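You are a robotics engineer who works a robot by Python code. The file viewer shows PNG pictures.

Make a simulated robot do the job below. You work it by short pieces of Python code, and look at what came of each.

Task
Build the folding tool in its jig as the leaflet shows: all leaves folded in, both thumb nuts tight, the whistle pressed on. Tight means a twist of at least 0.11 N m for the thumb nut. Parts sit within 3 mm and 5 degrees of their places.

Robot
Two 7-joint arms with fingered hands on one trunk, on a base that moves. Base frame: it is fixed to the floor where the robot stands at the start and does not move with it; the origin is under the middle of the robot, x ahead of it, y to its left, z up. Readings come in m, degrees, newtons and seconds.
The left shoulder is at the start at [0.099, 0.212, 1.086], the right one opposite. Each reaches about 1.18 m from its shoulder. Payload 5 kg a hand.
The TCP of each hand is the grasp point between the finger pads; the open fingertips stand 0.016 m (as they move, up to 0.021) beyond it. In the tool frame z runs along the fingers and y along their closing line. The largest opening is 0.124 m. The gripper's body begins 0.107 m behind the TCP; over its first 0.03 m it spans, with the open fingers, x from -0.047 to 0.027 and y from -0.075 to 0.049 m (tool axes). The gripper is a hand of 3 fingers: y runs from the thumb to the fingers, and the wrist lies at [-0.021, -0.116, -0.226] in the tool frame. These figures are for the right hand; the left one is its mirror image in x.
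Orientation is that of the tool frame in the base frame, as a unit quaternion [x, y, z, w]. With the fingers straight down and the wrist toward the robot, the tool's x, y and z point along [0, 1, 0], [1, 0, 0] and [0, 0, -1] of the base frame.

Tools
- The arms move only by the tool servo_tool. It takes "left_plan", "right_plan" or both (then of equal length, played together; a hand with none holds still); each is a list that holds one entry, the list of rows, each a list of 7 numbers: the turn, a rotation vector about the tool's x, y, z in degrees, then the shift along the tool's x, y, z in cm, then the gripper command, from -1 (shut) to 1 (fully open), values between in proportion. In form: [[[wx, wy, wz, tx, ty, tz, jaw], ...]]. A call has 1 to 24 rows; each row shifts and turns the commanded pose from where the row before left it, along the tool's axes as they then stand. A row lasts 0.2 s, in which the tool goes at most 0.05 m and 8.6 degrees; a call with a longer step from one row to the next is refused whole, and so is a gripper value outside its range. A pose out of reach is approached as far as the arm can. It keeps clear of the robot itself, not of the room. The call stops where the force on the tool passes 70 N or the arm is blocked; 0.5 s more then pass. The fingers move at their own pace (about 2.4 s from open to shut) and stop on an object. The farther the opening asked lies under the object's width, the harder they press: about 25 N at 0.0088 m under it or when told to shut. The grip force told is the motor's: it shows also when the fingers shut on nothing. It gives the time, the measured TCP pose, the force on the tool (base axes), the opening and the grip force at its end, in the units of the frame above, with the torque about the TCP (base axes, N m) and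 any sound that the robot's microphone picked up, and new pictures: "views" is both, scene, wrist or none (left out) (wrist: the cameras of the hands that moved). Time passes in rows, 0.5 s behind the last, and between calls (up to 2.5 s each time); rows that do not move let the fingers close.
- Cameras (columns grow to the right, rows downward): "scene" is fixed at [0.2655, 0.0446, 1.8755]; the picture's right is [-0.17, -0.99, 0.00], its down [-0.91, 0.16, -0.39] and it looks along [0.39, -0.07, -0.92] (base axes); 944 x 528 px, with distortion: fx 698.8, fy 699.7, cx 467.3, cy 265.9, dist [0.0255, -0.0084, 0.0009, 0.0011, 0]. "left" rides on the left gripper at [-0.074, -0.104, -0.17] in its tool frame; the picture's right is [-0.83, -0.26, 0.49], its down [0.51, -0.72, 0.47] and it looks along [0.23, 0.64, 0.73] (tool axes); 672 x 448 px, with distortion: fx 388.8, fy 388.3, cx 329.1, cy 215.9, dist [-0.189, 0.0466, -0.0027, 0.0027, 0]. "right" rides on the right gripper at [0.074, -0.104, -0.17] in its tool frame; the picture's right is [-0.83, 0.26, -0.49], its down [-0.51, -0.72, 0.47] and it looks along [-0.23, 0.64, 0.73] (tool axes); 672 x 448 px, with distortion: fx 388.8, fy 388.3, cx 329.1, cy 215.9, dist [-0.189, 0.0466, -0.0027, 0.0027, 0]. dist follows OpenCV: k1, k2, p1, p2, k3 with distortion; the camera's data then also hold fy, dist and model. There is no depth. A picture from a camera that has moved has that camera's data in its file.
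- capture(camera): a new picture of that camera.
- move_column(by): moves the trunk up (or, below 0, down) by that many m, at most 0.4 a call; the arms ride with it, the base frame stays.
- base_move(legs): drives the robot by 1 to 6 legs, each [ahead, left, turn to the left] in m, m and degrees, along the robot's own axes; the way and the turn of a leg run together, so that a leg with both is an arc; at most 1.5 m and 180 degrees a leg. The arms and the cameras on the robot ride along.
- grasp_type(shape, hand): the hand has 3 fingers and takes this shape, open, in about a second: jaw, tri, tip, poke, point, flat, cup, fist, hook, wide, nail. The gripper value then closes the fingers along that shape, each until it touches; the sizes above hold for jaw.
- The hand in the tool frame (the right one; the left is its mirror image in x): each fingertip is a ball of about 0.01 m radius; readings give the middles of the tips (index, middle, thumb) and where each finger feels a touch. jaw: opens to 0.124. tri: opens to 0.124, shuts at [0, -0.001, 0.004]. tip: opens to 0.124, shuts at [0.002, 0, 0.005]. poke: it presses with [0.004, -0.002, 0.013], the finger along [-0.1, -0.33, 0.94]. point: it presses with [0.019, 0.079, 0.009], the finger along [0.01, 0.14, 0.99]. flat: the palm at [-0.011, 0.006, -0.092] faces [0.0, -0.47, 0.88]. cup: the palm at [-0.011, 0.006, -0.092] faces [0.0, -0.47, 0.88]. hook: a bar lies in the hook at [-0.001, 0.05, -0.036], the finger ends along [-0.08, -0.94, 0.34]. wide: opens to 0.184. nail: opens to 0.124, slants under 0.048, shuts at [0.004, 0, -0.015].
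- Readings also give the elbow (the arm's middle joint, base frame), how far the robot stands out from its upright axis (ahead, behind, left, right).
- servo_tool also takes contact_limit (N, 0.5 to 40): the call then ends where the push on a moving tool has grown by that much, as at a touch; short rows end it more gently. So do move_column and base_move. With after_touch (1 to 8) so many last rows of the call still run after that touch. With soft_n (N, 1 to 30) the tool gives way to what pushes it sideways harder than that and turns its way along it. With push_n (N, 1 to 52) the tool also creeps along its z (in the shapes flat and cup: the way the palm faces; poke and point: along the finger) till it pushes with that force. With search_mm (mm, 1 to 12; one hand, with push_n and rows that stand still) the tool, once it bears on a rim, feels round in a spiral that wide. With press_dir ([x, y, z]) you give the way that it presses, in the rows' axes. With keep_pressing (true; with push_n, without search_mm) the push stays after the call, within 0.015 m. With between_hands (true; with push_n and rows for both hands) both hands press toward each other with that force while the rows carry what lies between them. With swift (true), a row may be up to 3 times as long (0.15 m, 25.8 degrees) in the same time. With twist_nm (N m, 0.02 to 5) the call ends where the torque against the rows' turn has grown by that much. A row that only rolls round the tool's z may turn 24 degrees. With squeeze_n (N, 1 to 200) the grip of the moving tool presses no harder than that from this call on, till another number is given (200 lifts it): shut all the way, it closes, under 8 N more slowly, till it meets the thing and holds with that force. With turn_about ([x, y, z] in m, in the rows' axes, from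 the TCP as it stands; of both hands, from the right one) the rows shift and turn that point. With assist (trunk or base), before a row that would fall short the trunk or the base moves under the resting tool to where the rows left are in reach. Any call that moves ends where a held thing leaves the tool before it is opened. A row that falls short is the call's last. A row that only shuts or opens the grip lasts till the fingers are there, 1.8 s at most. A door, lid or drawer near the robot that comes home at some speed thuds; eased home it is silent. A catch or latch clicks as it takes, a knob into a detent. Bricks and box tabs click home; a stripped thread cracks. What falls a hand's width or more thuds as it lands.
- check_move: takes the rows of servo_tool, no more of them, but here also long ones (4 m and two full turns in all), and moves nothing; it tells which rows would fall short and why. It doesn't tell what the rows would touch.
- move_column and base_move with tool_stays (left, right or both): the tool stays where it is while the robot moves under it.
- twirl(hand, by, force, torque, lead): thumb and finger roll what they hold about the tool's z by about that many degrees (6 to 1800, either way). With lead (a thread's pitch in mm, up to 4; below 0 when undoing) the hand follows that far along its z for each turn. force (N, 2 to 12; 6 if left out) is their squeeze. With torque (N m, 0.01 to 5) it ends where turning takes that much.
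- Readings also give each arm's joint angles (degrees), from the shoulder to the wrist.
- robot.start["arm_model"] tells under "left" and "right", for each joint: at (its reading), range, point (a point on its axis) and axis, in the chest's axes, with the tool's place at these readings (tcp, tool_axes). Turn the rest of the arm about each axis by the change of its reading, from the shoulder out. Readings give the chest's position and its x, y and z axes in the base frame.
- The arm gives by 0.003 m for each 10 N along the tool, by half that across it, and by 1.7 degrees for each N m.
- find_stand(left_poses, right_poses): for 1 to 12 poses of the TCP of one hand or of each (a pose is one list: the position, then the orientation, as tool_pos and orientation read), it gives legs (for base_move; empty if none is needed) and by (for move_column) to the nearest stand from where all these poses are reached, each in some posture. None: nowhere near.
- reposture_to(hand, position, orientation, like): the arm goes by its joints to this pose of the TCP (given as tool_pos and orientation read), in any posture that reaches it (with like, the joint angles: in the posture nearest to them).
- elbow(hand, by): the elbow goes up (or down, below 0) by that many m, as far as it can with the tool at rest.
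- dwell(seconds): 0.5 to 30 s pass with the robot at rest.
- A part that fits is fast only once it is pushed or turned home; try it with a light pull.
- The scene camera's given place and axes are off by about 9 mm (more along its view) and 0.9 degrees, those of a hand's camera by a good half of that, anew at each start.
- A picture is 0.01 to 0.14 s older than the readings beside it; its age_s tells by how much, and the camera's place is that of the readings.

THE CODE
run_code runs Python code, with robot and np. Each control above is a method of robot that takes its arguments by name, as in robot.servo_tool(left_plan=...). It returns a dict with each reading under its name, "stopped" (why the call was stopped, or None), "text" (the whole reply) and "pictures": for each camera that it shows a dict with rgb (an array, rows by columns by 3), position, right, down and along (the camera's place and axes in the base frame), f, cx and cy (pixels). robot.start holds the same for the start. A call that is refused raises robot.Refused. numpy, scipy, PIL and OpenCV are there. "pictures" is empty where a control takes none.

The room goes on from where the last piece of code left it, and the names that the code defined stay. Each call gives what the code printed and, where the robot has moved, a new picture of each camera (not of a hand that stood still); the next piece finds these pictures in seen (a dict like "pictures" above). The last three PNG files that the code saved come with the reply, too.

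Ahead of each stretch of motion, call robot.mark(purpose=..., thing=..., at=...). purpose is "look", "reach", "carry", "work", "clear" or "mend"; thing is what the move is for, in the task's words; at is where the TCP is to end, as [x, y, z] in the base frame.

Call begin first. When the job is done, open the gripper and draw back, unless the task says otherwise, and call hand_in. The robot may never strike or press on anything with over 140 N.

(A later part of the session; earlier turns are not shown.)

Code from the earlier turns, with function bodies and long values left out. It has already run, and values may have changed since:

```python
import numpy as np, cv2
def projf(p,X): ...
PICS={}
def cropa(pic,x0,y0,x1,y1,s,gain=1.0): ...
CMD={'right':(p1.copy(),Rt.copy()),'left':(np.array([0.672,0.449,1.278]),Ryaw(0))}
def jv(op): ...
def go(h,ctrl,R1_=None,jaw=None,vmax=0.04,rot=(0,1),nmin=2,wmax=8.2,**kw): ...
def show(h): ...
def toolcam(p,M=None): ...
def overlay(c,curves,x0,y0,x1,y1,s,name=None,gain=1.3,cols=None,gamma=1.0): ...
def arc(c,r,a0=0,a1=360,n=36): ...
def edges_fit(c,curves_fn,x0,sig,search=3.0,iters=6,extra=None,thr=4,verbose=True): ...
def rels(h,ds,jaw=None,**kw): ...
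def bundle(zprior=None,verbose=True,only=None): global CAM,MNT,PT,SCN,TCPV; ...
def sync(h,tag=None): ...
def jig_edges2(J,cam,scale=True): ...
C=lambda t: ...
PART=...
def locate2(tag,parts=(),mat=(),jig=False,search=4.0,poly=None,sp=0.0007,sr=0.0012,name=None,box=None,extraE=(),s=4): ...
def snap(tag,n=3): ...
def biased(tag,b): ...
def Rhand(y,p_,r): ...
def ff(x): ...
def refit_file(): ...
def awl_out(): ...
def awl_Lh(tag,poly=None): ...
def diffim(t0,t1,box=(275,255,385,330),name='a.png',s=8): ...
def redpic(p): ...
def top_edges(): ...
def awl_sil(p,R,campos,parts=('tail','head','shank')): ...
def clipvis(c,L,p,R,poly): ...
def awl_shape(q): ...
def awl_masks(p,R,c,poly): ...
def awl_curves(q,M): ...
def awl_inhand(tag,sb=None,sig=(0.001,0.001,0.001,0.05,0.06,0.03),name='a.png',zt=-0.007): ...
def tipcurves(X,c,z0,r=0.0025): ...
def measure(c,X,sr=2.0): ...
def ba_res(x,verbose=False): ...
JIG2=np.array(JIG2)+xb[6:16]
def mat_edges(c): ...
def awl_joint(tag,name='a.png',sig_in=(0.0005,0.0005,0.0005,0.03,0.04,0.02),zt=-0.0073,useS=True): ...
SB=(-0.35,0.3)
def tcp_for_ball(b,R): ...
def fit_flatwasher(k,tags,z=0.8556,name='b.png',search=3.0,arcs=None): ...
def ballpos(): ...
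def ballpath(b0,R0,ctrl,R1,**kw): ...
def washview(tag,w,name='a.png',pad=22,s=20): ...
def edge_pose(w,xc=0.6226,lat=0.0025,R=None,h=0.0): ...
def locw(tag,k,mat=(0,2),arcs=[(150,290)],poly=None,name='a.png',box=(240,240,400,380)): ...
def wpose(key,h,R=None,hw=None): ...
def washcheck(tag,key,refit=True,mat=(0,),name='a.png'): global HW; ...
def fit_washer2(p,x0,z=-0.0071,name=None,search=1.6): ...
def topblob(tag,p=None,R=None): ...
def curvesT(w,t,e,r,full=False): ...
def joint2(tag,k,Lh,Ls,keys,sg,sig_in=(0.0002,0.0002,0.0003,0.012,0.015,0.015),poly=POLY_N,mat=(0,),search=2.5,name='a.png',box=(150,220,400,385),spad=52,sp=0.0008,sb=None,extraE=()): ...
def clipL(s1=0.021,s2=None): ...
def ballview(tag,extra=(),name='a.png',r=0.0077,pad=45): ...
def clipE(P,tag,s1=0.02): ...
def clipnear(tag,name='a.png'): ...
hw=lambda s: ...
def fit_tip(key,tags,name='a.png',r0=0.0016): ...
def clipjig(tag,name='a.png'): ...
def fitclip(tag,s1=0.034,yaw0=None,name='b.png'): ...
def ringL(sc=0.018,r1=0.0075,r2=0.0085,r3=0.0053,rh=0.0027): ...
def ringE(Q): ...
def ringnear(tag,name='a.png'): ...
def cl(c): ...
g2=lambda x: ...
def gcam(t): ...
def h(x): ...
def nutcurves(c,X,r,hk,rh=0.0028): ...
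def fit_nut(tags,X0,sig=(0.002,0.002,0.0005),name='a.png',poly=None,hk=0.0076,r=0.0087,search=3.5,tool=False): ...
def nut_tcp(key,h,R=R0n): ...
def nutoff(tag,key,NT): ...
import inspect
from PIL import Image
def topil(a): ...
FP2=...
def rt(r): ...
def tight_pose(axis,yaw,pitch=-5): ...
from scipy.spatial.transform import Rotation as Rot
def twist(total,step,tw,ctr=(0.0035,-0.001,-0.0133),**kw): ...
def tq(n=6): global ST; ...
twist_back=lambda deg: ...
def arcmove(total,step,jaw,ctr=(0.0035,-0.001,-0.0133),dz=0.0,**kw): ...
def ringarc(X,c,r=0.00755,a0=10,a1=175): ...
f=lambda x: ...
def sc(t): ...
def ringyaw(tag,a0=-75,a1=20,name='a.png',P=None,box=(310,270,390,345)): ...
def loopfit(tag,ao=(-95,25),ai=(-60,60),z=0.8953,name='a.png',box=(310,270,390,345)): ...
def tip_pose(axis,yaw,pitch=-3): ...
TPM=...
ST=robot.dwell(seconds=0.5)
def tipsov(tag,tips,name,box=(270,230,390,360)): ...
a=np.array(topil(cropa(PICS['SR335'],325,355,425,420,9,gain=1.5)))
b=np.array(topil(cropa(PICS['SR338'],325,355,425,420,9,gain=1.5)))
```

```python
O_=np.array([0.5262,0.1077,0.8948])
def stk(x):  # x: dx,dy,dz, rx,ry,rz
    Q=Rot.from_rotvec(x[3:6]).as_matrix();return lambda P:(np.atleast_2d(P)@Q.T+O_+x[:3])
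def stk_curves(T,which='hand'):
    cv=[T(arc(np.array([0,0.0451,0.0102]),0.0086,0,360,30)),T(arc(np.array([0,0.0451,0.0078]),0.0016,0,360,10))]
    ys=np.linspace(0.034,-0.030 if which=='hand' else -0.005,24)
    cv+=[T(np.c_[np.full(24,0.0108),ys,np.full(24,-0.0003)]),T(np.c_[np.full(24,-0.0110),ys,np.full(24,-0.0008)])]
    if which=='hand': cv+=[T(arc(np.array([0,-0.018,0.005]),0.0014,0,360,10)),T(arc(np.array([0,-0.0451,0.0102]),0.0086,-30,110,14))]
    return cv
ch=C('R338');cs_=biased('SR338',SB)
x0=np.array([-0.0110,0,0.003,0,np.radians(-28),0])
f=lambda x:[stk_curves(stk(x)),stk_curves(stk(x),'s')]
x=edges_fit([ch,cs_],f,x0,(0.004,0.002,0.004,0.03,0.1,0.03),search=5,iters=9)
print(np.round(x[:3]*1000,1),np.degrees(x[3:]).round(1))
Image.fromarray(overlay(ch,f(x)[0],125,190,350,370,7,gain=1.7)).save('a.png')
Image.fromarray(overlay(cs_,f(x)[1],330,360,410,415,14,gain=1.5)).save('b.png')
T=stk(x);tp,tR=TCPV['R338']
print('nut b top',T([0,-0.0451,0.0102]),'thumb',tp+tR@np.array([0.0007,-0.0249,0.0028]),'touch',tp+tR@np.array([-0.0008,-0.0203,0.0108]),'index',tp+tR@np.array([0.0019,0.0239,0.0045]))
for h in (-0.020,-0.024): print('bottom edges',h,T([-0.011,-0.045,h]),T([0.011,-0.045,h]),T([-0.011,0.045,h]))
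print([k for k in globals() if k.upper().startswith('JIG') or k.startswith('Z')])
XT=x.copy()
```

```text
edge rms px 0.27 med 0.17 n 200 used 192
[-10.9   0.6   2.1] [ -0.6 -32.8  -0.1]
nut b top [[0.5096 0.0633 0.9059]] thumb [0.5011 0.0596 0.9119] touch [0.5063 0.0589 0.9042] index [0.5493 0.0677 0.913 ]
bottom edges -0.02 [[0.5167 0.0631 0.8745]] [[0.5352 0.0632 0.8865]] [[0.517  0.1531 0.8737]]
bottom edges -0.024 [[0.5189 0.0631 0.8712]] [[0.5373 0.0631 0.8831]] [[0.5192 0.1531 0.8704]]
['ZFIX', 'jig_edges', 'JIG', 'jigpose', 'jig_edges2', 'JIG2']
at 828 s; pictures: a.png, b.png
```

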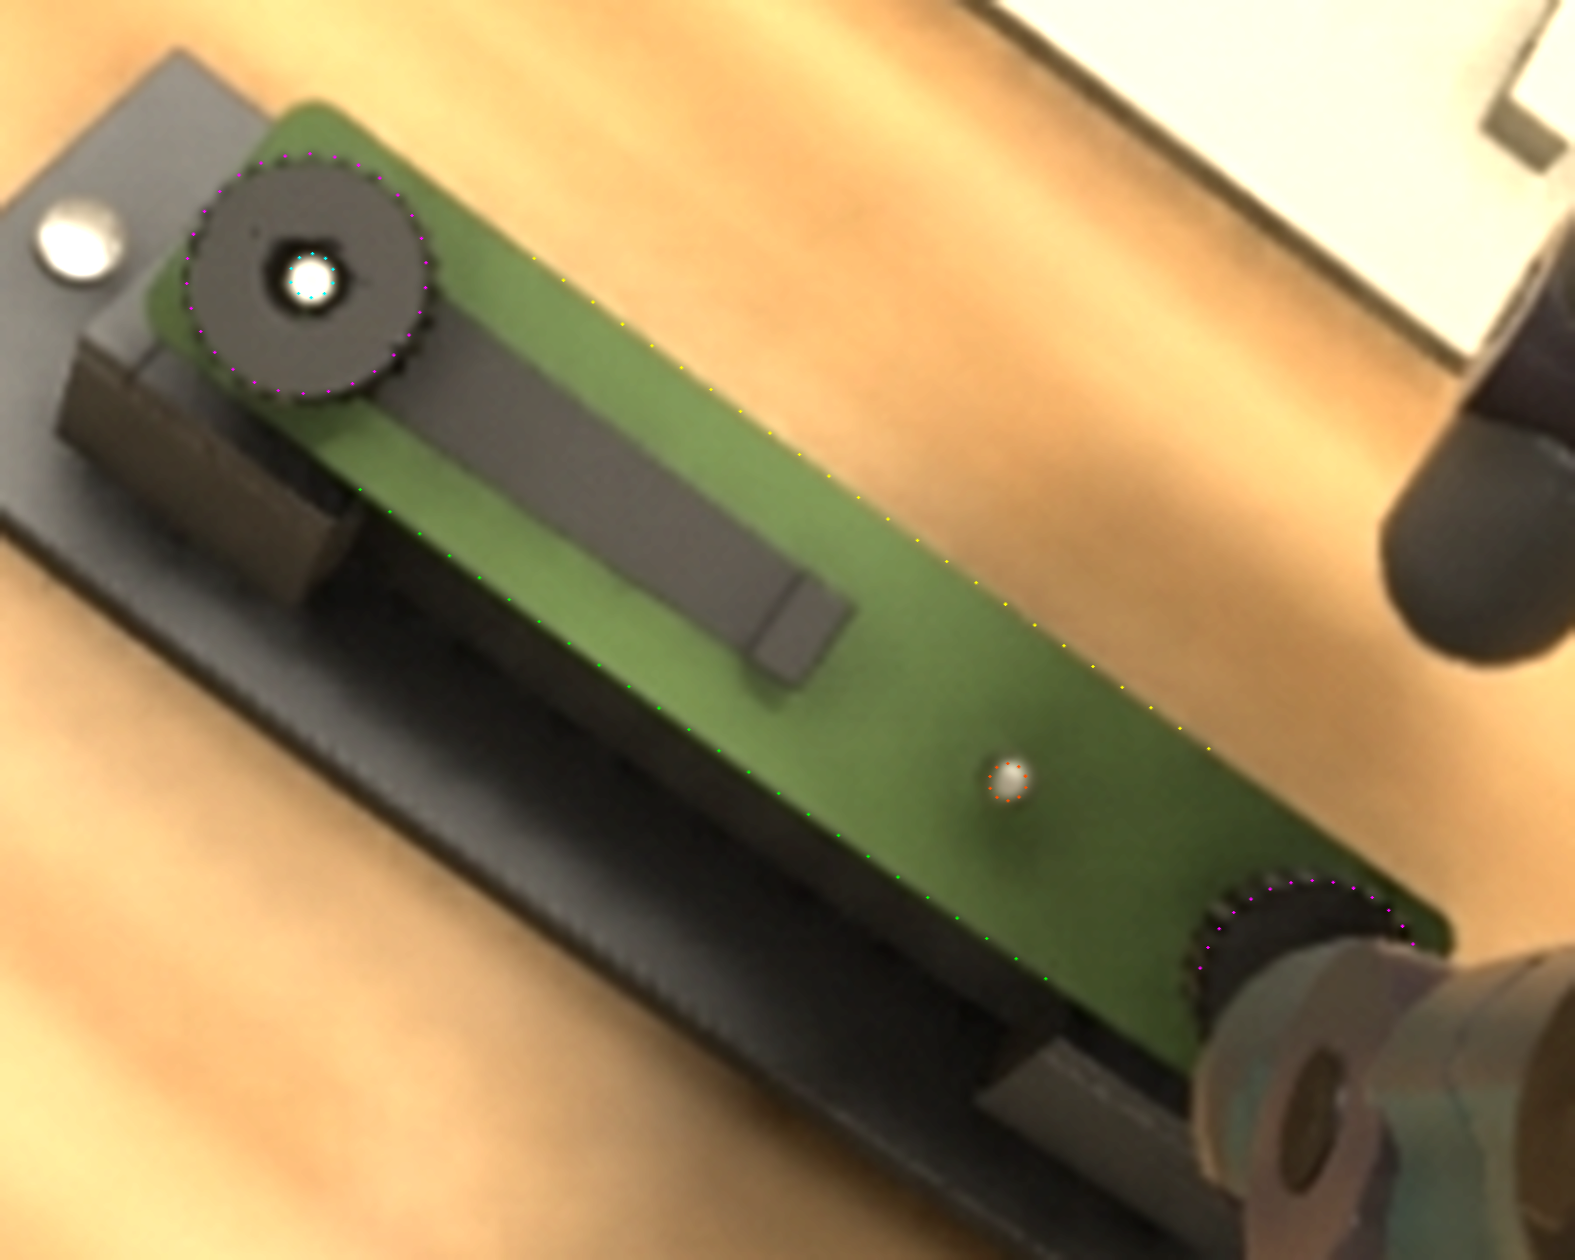

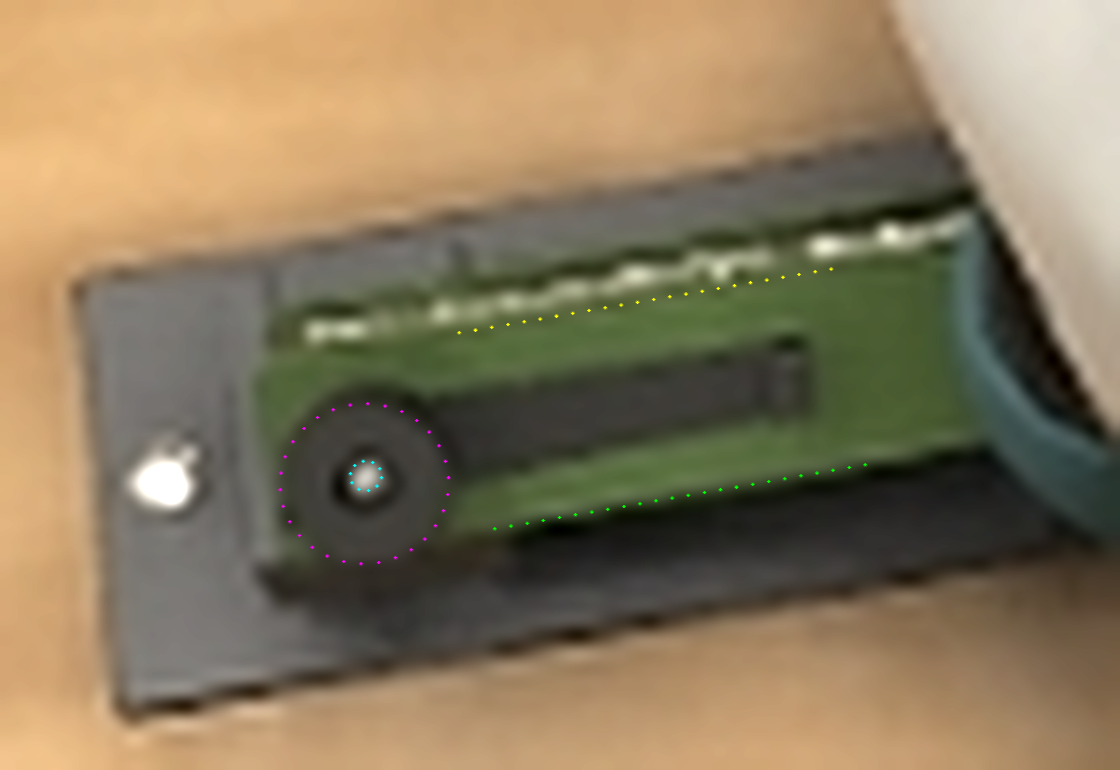

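```python
print(ST['text']); print(ST['stopped'])
print(JIG2); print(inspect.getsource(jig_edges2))
print({k:{kk:(vv if np.size(vv)<8 else '...') for kk,vv in v.items()} for k,v in PART.items() if isinstance(v,dict)})
```

```text
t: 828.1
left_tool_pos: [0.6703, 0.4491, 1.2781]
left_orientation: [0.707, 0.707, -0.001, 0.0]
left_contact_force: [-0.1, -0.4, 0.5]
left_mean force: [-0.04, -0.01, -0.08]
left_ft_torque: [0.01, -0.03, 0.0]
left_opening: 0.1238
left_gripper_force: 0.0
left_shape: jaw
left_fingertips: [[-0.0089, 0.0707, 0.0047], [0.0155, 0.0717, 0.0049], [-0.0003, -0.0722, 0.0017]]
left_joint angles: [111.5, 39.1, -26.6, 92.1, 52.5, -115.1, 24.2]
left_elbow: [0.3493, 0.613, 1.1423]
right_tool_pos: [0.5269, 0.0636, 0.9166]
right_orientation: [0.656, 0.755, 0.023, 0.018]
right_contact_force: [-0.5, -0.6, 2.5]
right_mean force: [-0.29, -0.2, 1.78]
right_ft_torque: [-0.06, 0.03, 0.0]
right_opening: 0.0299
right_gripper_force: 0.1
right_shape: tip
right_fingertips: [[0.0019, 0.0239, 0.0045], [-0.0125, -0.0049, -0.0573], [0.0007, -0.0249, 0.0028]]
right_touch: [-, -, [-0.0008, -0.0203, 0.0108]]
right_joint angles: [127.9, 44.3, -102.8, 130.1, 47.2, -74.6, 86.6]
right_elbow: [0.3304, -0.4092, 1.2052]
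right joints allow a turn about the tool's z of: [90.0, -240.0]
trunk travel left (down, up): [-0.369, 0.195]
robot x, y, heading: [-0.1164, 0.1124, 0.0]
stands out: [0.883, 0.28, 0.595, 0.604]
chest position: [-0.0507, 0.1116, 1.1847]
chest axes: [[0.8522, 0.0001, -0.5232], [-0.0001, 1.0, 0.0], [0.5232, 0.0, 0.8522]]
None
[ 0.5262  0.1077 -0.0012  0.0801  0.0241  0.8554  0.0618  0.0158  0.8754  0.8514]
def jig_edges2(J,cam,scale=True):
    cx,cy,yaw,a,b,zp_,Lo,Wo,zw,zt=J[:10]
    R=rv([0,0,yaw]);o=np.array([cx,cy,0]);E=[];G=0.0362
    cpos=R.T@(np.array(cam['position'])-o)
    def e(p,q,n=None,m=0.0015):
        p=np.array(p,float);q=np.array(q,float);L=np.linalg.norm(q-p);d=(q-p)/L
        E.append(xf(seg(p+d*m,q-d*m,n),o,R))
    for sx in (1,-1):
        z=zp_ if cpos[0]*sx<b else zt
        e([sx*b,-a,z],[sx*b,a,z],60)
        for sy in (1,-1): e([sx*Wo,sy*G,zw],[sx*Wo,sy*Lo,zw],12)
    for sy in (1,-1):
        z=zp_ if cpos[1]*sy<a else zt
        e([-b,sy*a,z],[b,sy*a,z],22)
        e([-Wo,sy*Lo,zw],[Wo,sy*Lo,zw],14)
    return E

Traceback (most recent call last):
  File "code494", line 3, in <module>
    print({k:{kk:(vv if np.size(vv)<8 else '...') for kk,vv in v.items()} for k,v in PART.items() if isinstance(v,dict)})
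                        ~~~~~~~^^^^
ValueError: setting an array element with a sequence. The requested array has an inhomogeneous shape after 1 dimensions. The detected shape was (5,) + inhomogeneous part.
at 828 s; pictures: none, as the robot has not moved
```

```python
sync('right')
robot.mark(purpose='mend',thing='folding tool',at=[0.536,0.0636,0.920])
rels('right',[[0.001,0,0.0005],[0.0028,0,0.0014],[0.0048,0,0.0023],[0.0068,0,0.003],[0.0085,0,0.0034]],jaw=jv(0.028),contact_limit=4)
show('right');snap('R339')
locate2('R339',mat=(0,),jig=True,poly=TPM,name=None)
topil(cropa(PICS['R339'],90,170,370,400,5,gain=1.5)).save('a.png')
```

```text
!! stopped in row 2 (right hand): the force on the tool changed by as much as was asked; the commanded pose now lies on the row's line, as far along as the tool got []
t 829.3 right [0.5267 0.0637 0.9171] -cmd mm [-8.7  0.1 -2.9] ypr [ 8.02 -3.18  0.18] F [-1.1, -0.3, 3.7] T [-0.01, 0.05, -0.03] open 0.0264 grip 0.0
   q [127.7, 44.3, -102.5, 130.1, 47.4, -74.7, 86.4] elbow [0.3314, -0.408, 1.2066] tips [[0.0019, 0.0239, 0.0045], [-0.0125, -0.0049, -0.0573], [-0.0002, -0.024, 0.0032]]
    ['right_touch: [-, -, [-0.0012, -0.02, 0.0121]]', "right joints allow a turn about the tool's z of: [90.0, -240.0]", "stopped in row 2 (right hand): the force on the tool changed by as much as was asked; the commanded pose now lies on the row's line, as far along as the tool got"]
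edge rms px 0.13 med 0.09 n 173 used 167
R339 tcp [0.5255 0.0624 0.9163] d [-1.17 -1.25 -0.82  0.   -0.02  0.02]
at 830 s; pictures: scene, a.png
```

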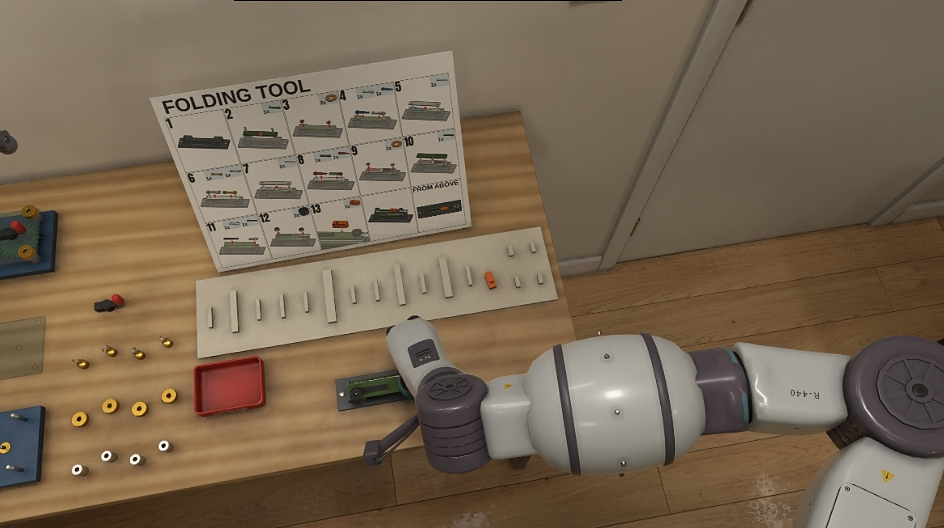

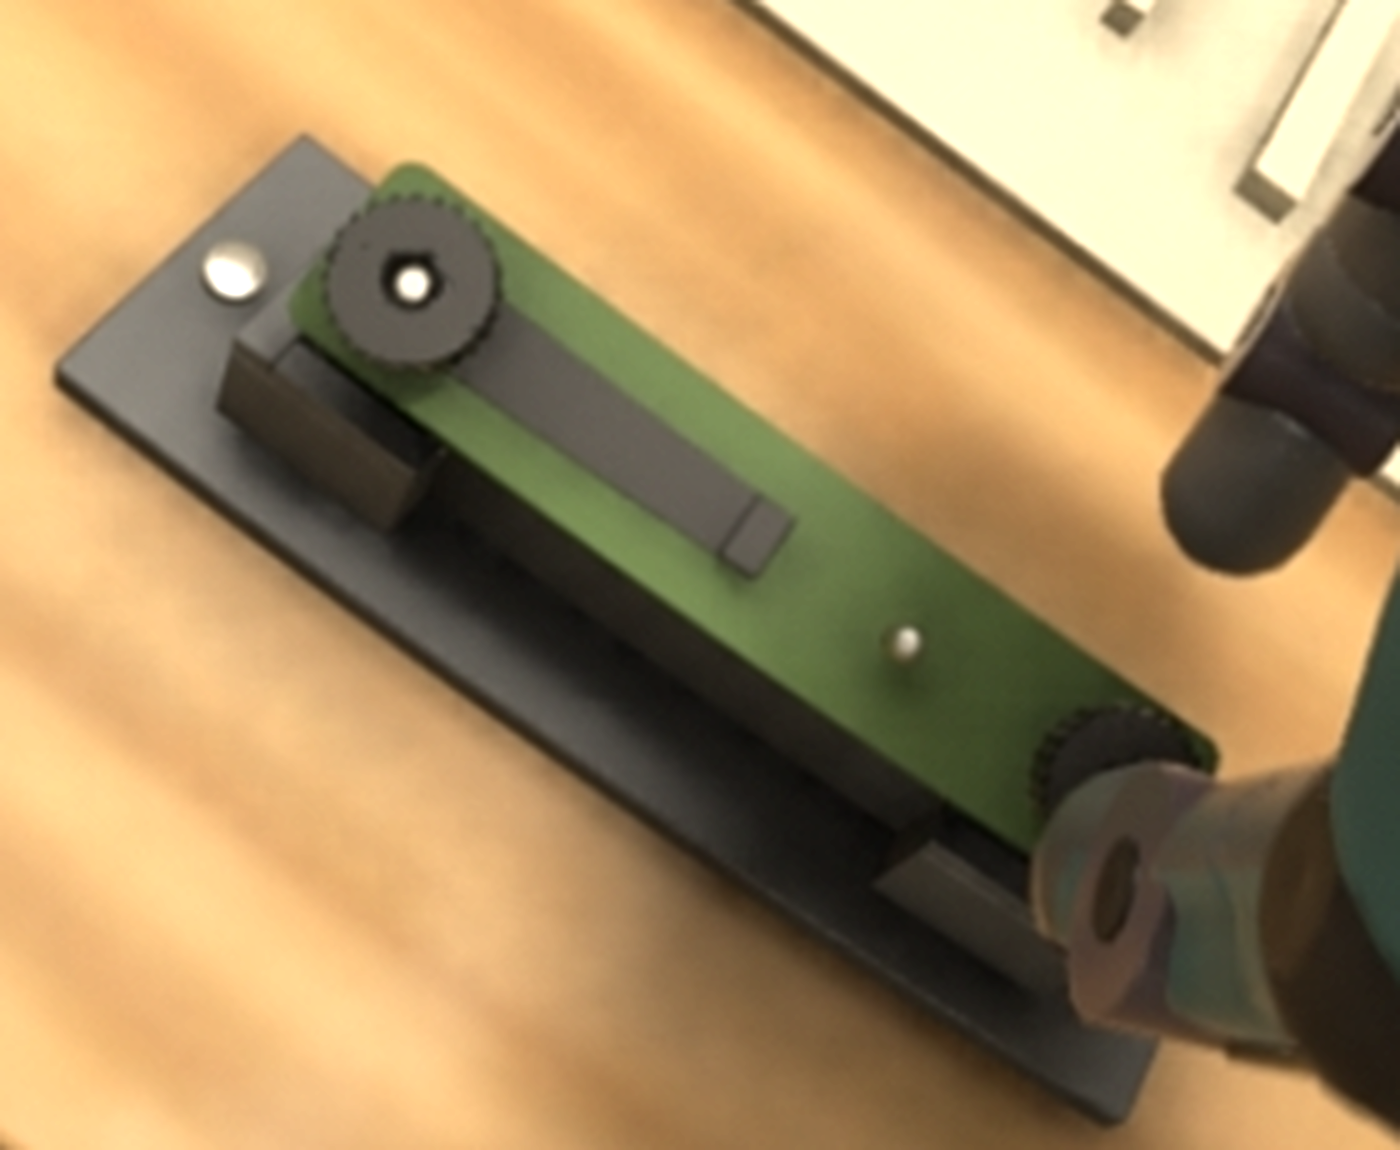

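```python
sync('right')
rels('right',[[0.0015,0,0.004],[0.0035,0,0.009],[0.005,0,0.015],[0.005,0,0.021],[0.005,0,0.025]],jaw=jv(0.034))
show('right');print([l for l in ST['text'].split('\n') if 'sound' in l or 'hear' in l]);snap('R340')
locate2('R340',mat=(0,),jig=True,poly=TPM,name=None)
topil(cropa(PICS['R340'],80,180,370,410,5,gain=1.5)).save('a.png')
```

```text
t 831.7 right [0.5321 0.0625 0.9403] -cmd mm [ 0.4 -1.2 -1.8] ypr [ 8.02 -3.34  0.17] F [0.1, -0.6, 0.0] T [0.02, -0.01, 0.0] open 0.0335 grip 0.0
   q [129.5, 44.4, -101.5, 129.6, 50.1, -74.8, 85.1] elbow [0.3295, -0.4091, 1.2221] tips [[0.0024, 0.0273, 0.0053], [-0.0125, -0.0034, -0.0573], [0.0002, -0.0283, 0.0043]]
    ["right joints allow a turn about the tool's z of: [90.0, -240.0]"]
[]
edge rms px 0.11 med 0.08 n 195 used 187
R340 tcp [0.5313 0.0627 0.9403] d [-0.83  0.17  0.02  0.01  0.02  0.04]
at 832 s; pictures: scene, right, a.png
```

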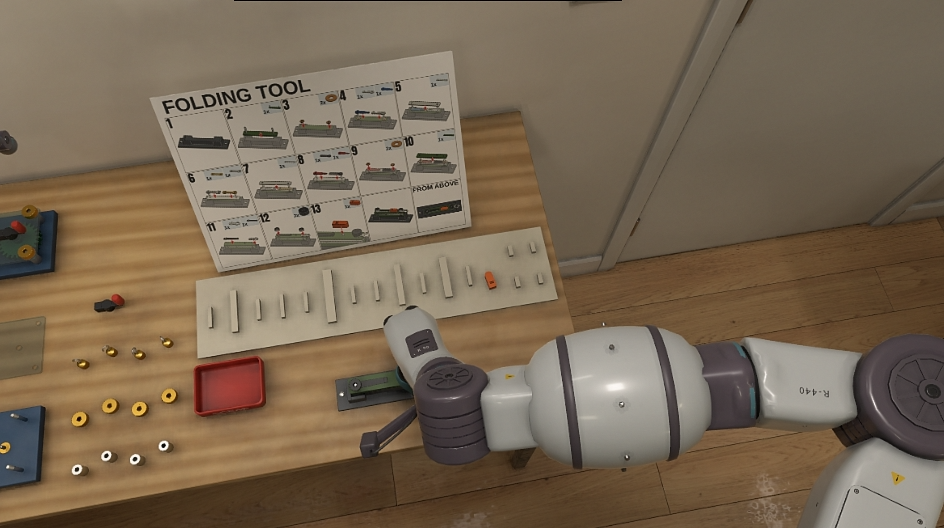

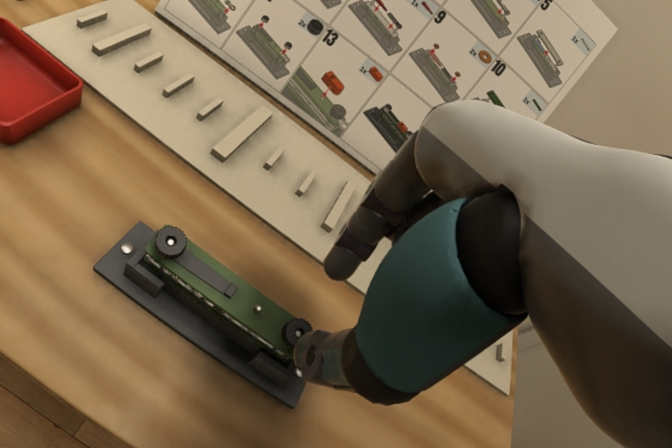

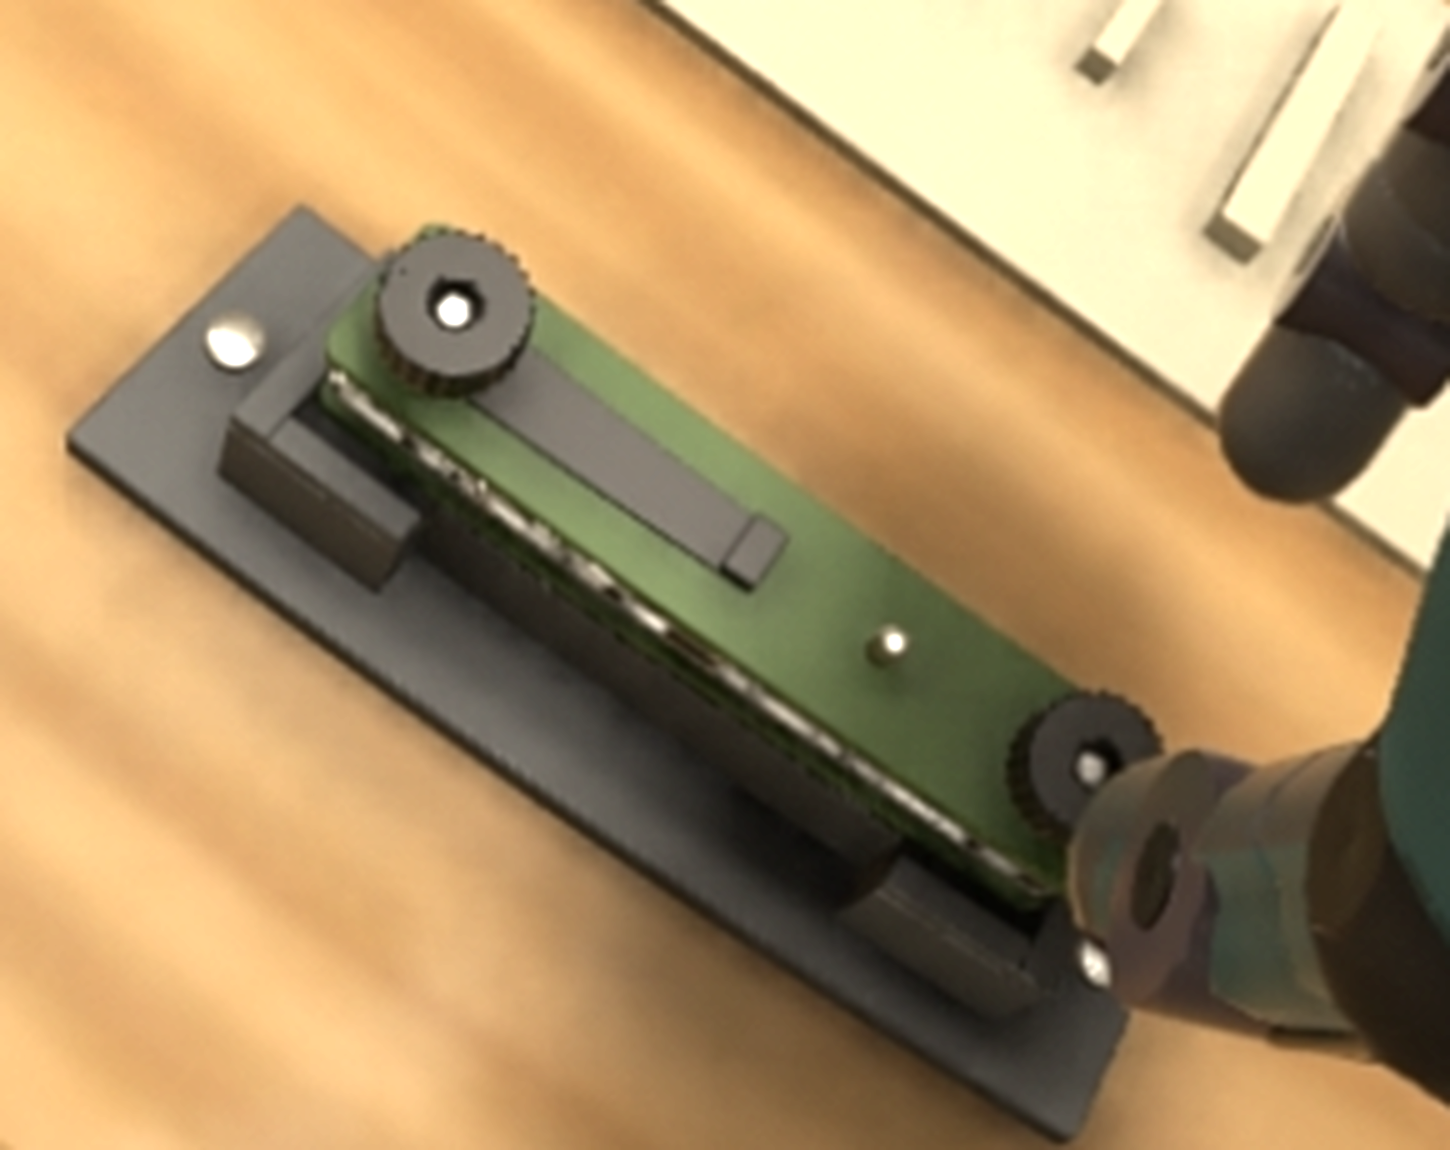

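```python
def stk_curves2(T,cam,nb=(-30,130),ylo=-0.030):
    cv=[T(arc(np.array([0,0.0451,0.0102]),0.0086,-100,100,20)),T(arc(np.array([0,0.0451,0.0026]),0.0086,130,230,10)) if cam['cam']!='scene' else T(arc(np.array([0,0.0451,0.0102]),0.0086,110,250,12)),T(arc(np.array([0,0.0451,0.0078]),0.0016,0,360,10))]
    ys=np.linspace(0.030,ylo,24)
    cv+=[T(np.c_[np.full(24,0.0108),ys,np.full(24,-0.0003)])]
    cv+=[T(arc(np.array([0,-0.018,0.005]),0.0014,0,360,10))]
    if nb and cam['cam']!='scene': cv+=[T(arc(np.array([0,-0.0451,0.0102]),0.0086,nb[0],nb[1],14)),T(arc(np.array([0,-0.0451,0.0078]),0.0016,0,360,10)),T(arc(np.array([0,0.0451,0.0102]),0.0083,110,250,12))]
    return cv
def fitstack(tag,x0,nb=(-30,130),ylo_s=-0.005,name='a.png',box=(110,200,340,390),search=5):
    ch=C(tag);cs_=biased('S'+tag,SB)
    f=lambda x:[stk_curves2(stk(x),ch,nb),stk_curves2(stk(x),cs_,None,ylo_s)]
    x=edges_fit([ch,cs_],f,np.array(x0,float),(0.004,0.002,0.004,0.03,0.1,0.03),search=search,iters=9)
    print(tag,'shift mm',np.round(x[:3]*1000,1),'rot',np.degrees(x[3:]).round(1))
    if name:
        Image.fromarray(overlay(ch,f(x)[0],*box,6,gain=1.7)).save(name)
        Image.fromarray(overlay(cs_,f(x)[1],330,360,450,415,12,gain=1.5)).save('b.png')
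    return x
fitstack('R335',np.zeros(6),name=None,search=3)
x=fitstack('R340',[-0.001,0,0.002,0,np.radians(-13),0]);T=stk(x)
for h in (-0.022,): print('bottom edges',h,T([-0.011,-0.045,h]),T([0.011,-0.045,h]),T([-0.011,0.045,h]),T([0.011,0.045,h]))
```

```text
edge rms px 0.25 med 0.17 n 186 used 151
R335 shift mm [ 0.   0.1 -0.2] rot [-0.3  1.7 -0.8]
edge rms px 0.30 med 0.26 n 186 used 157
R340 shift mm [-0.4  0.   1.4] rot [ -0.4 -10.1  -0.2]
bottom edges -0.022 [[0.5187 0.0626 0.8729]] [[0.5403 0.0625 0.8767]] [[0.5191 0.1526 0.8723]] [[0.5407 0.1525 0.8762]]
at 832 s; pictures: a.png, b.png
```

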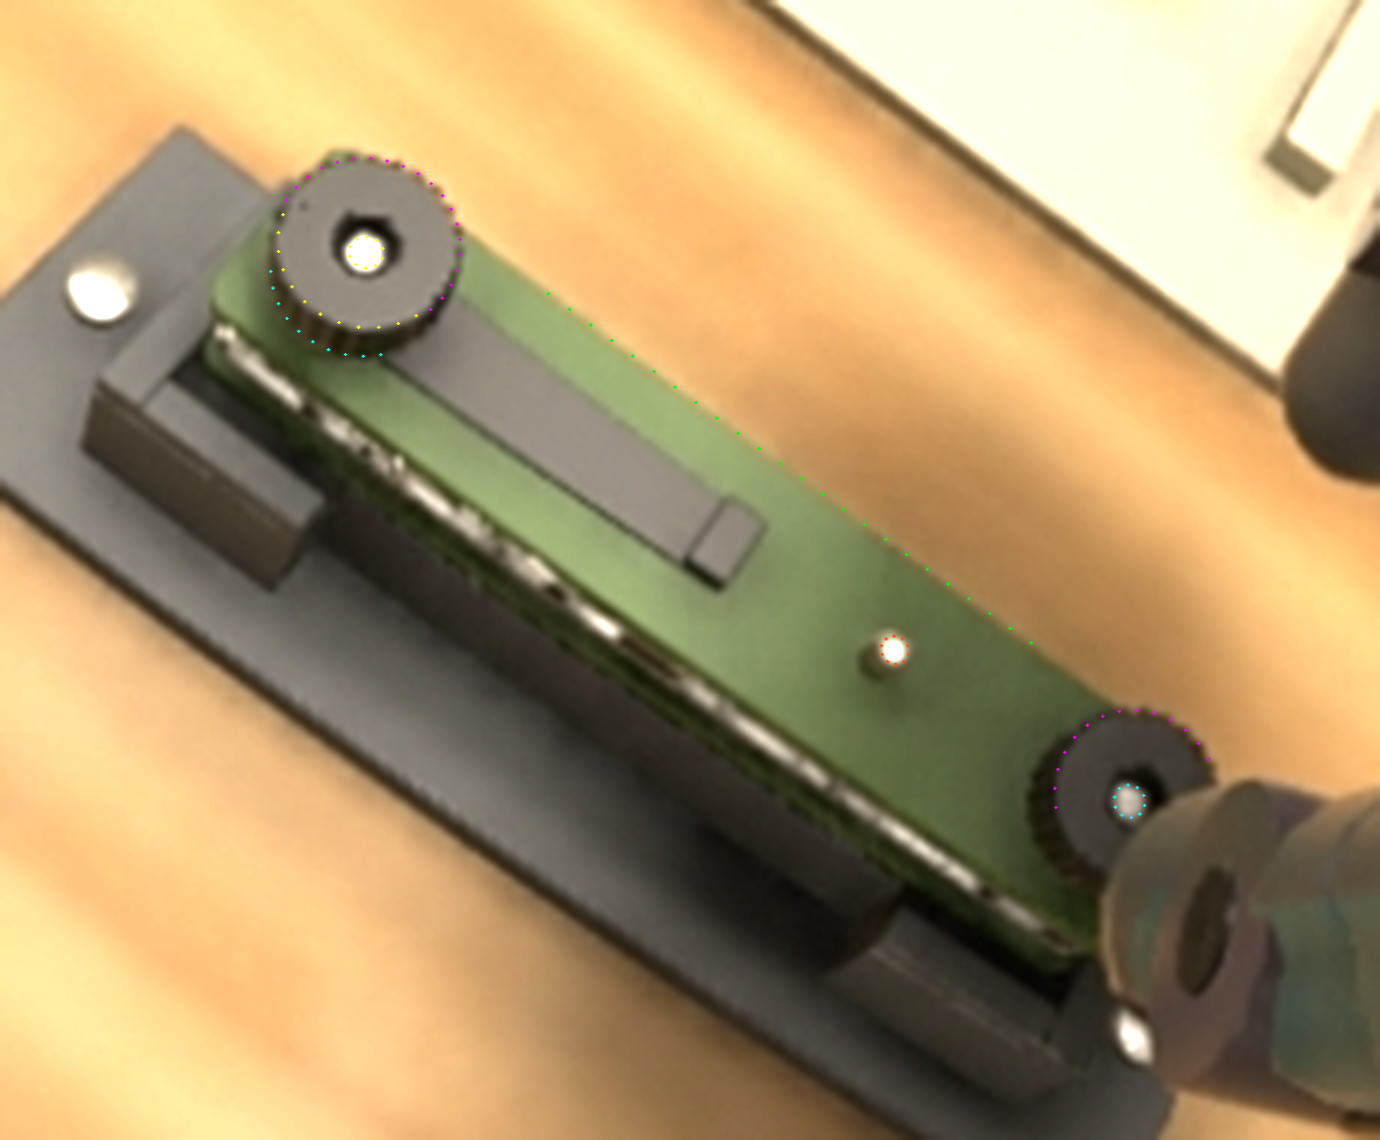

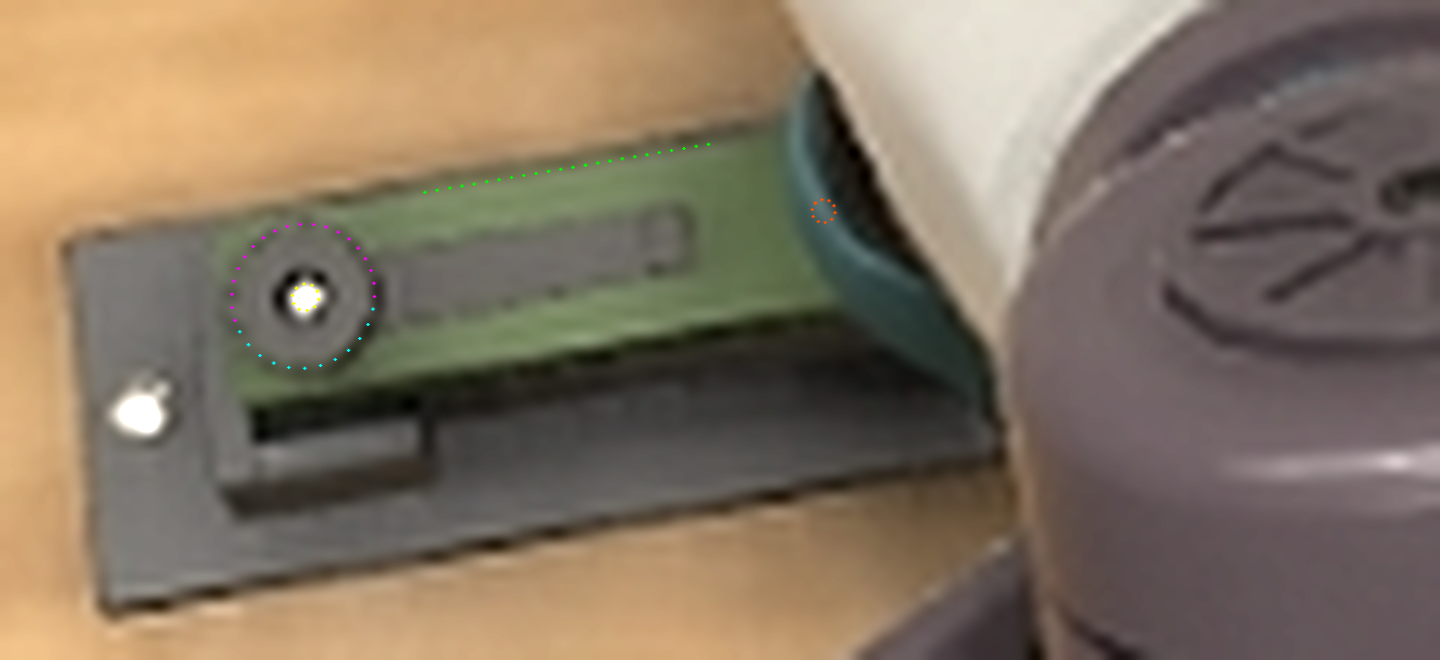

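```python
def topface(tag,X,T=None,res=0.00006,r=0.0095):
    c=C(tag);g=np.arange(-r,r,res);U,V=np.meshgrid(g,g)   # picture: right = -y, down = -x
    P=np.c_[-V.ravel(),-U.ravel(),np.zeros(U.size)]
    P=T(P+X) if T else P+X
    uv=projf(c,P).astype(np.float32);im=cv2.remap(c['rgb'].astype(np.float32),uv[:,0].reshape(U.shape),uv[:,1].reshape(U.shape),cv2.INTER_CUBIC).mean(2)
    m=(np.hypot(U,V)>0.004)&(np.hypot(U,V)<0.007);med=np.median(im[m]);return np.clip(128+(im-med)*14,0,255).astype(np.uint8)
ims=[]
for t in ['R313','R314','R315','R318','R321','R327','R334']:
    X=fit_nut([t],[0.5270,0.1527,0.9046],sig=(0.002,0.002,0.00005),poly=FP2 if t<'R322' else None,name=None)
    im=topface(t,X);cv2.putText(im,t,(5,20),0,0.7,255,2);ims.append(im)
ims.append(topface('R340',np.array([0,0.0451,0.0102]),T))
Image.fromarray(np.vstack([np.hstack(ims[:4]),np.hstack(ims[4:])])).save('a.png')
```

```text
edge rms px 0.23 med 0.18 n 49 used 45
edge rms px 0.24 med 0.19 n 49 used 44
edge rms px 0.22 med 0.15 n 49 used 46
edge rms px 0.23 med 0.17 n 49 used 42
edge rms px 0.18 med 0.14 n 54 used 48
edge rms px 0.26 med 0.17 n 60 used 54
edge rms px 0.24 med 0.17 n 60 used 53
at 832 s; pictures: a.png
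```

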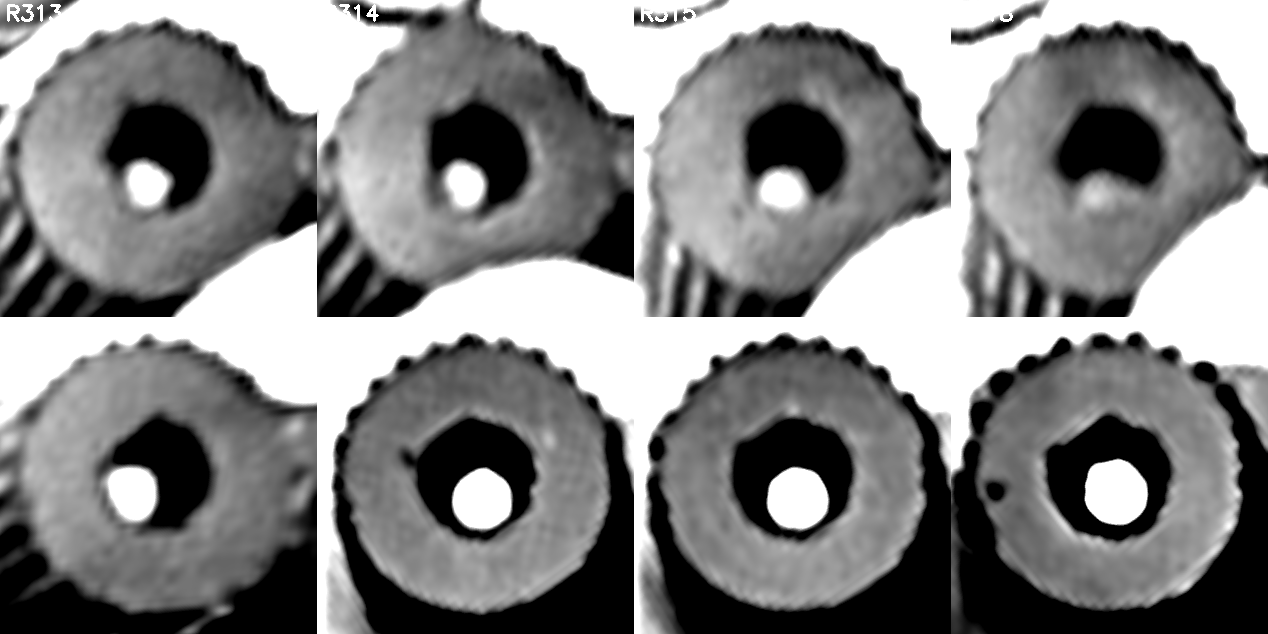

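```python
sync('right')
Rp=Rhand(0,-3,0);IB=np.array([0.002,0.0305,0.005])
pe=np.array([0.5540,0.1077,0.8808])-Rp@IB+[0.0005,0,0]
p0=CMD['right'][0]
robot.mark(purpose='mend',thing='folding tool',at=list(map(float,pe-[0.008,0,0])))
go('right',[[p0[0]-0.004,0.095,0.945],pe+[0,0,0.045],pe],Rp,jaw=jv(0.040),vmax=0.016,rot=(0,0.6))
show('right');snap('R341')
locate2('R341',mat=(0,),jig=True,poly=TPM,name=None)
tp,tR=TCPV['R341'];print('index',tp+tR@np.array(ST['right_fingertips'][0]),'thumb',tp+tR@np.array(ST['right_fingertips'][2]))
topil(cropa(PICS['R341'],160,170,440,400,5,gain=1.5)).save('a.png')
```

```text
t 833.9 right [0.5238 0.1037 0.8856] -cmd mm [ 0.  -2.   1.4] ypr [ 0.31 -3.08  0.48] F [-0.6, 0.1, 0.3] T [0.0, 0.01, -0.02] open 0.0376 grip 0.0
   q [124.6, 36.1, -103.7, 127.7, 44.0, -82.2, 98.5] elbow [0.373, -0.3535, 1.1922] tips [[0.001, 0.0287, 0.0041], [-0.0125, -0.0034, -0.0573], [-0.0005, -0.031, 0.004]]
    ["right joints allow a turn about the tool's z of: [80.0, -250.0]"]
edge rms px 0.13 med 0.08 n 157 used 139
R341 tcp [0.5236 0.1043 0.8851] d [-0.22  0.64 -0.53 -0.   -0.    0.01]
index [0.5524 0.1055 0.8825] thumb [0.4928 0.1037 0.8794]
at 834 s; pictures: scene, right, a.png
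```

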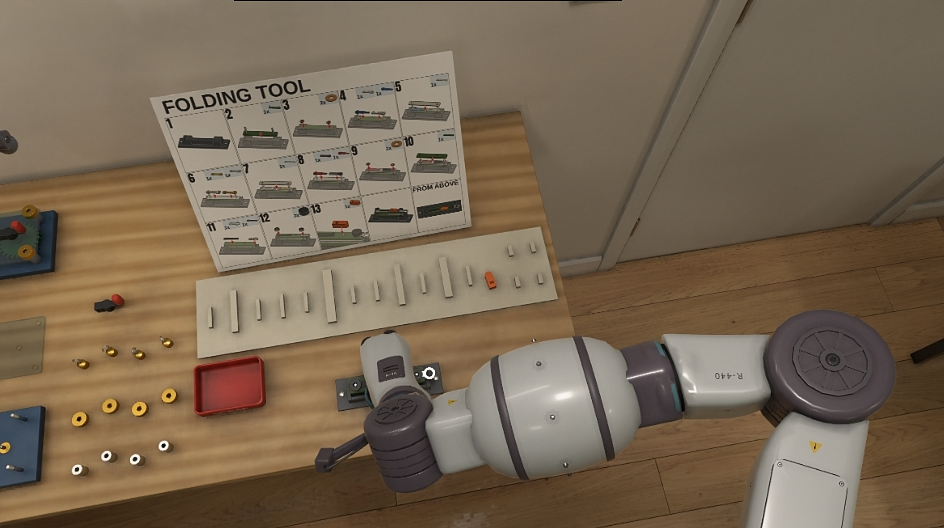

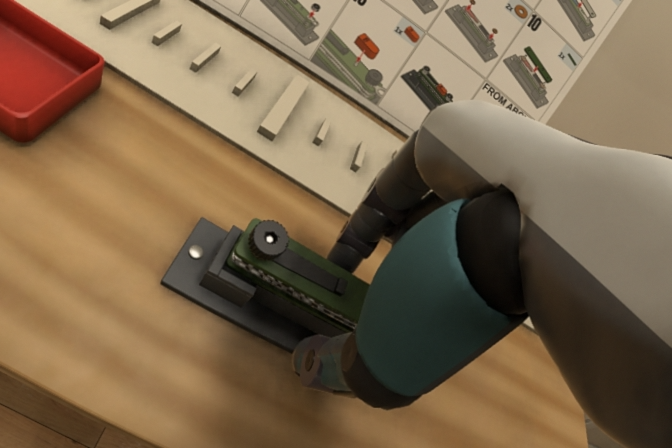

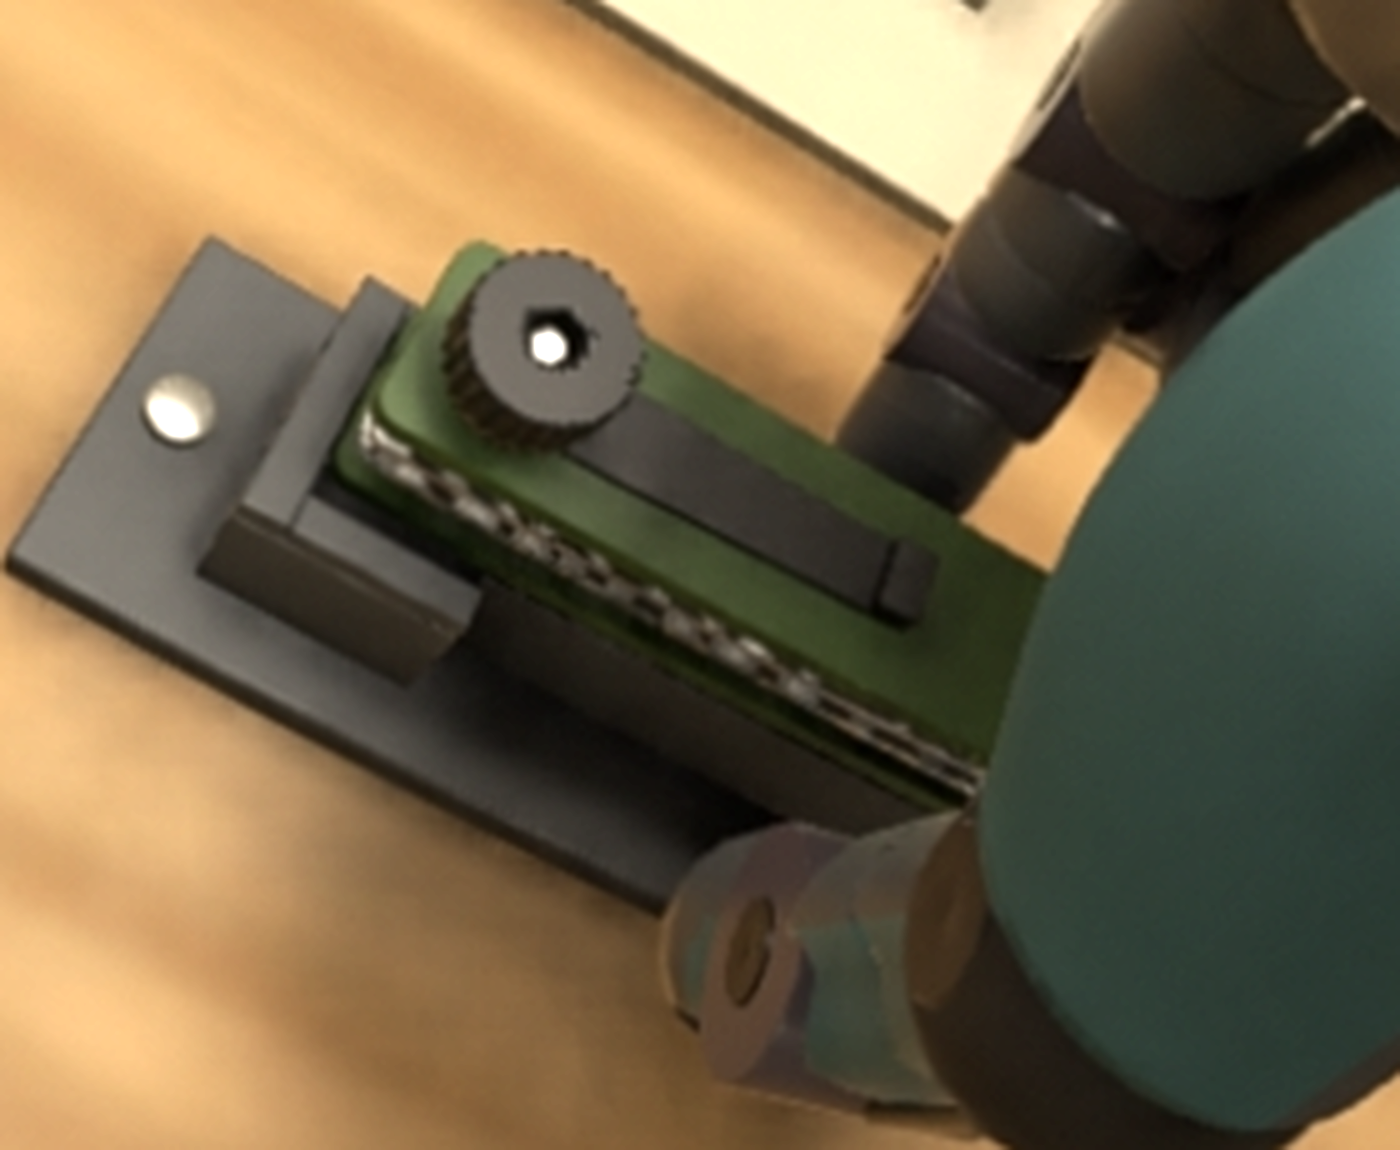

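```python
b=np.array([0,0.002,-0.003])
rels('right',[b*0.6+[-0.0003,0,0],b+[-0.001,0,0],b+[-0.0022,0,0],b+[-0.0034,0,0],b+[-0.0045,0,0],b+[-0.0055,0,-0.0003],b+[-0.0063,0,-0.0008]],jaw=jv(0.040),contact_limit=2)
show('right');snap('R342')
locate2('R342',mat=(0,),jig=True,poly=TPM,name=None)
tp,tR=TCPV['R342'];print('index',tp+tR@np.array(ST['right_fingertips'][0]))
topil(cropa(PICS['R342'],160,170,440,400,5,gain=1.5)).save('a.png')
```

```text
t 835.8 right [0.5165 0.1077 0.8809] -cmd mm [-1.   0.   0.5] ypr [ 0.31 -3.24  0.48] F [-0.6, 0.1, -0.1] T [0.0, -0.01, -0.01] open 0.0385 grip 0.0
   q [123.9, 35.7, -103.7, 128.2, 43.3, -83.0, 99.3] elbow [0.3735, -0.35, 1.1846] tips [[0.0024, 0.0308, 0.0049], [-0.0125, -0.0047, -0.0571], [-0.0005, -0.031, 0.004]]
    ['right_touch: [[0.0021, 0.0219, 0.0054], -, -]', "right joints allow a turn about the tool's z of: [80.0, -250.0]"]
edge rms px 0.12 med 0.08 n 151 used 133
R342 tcp [0.5171 0.1075 0.8802] d [ 0.6  -0.17 -0.7   0.01  0.05 -0.  ]
index [0.5481 0.1101 0.877 ]
at 836 s; pictures: scene, right, a.png
```

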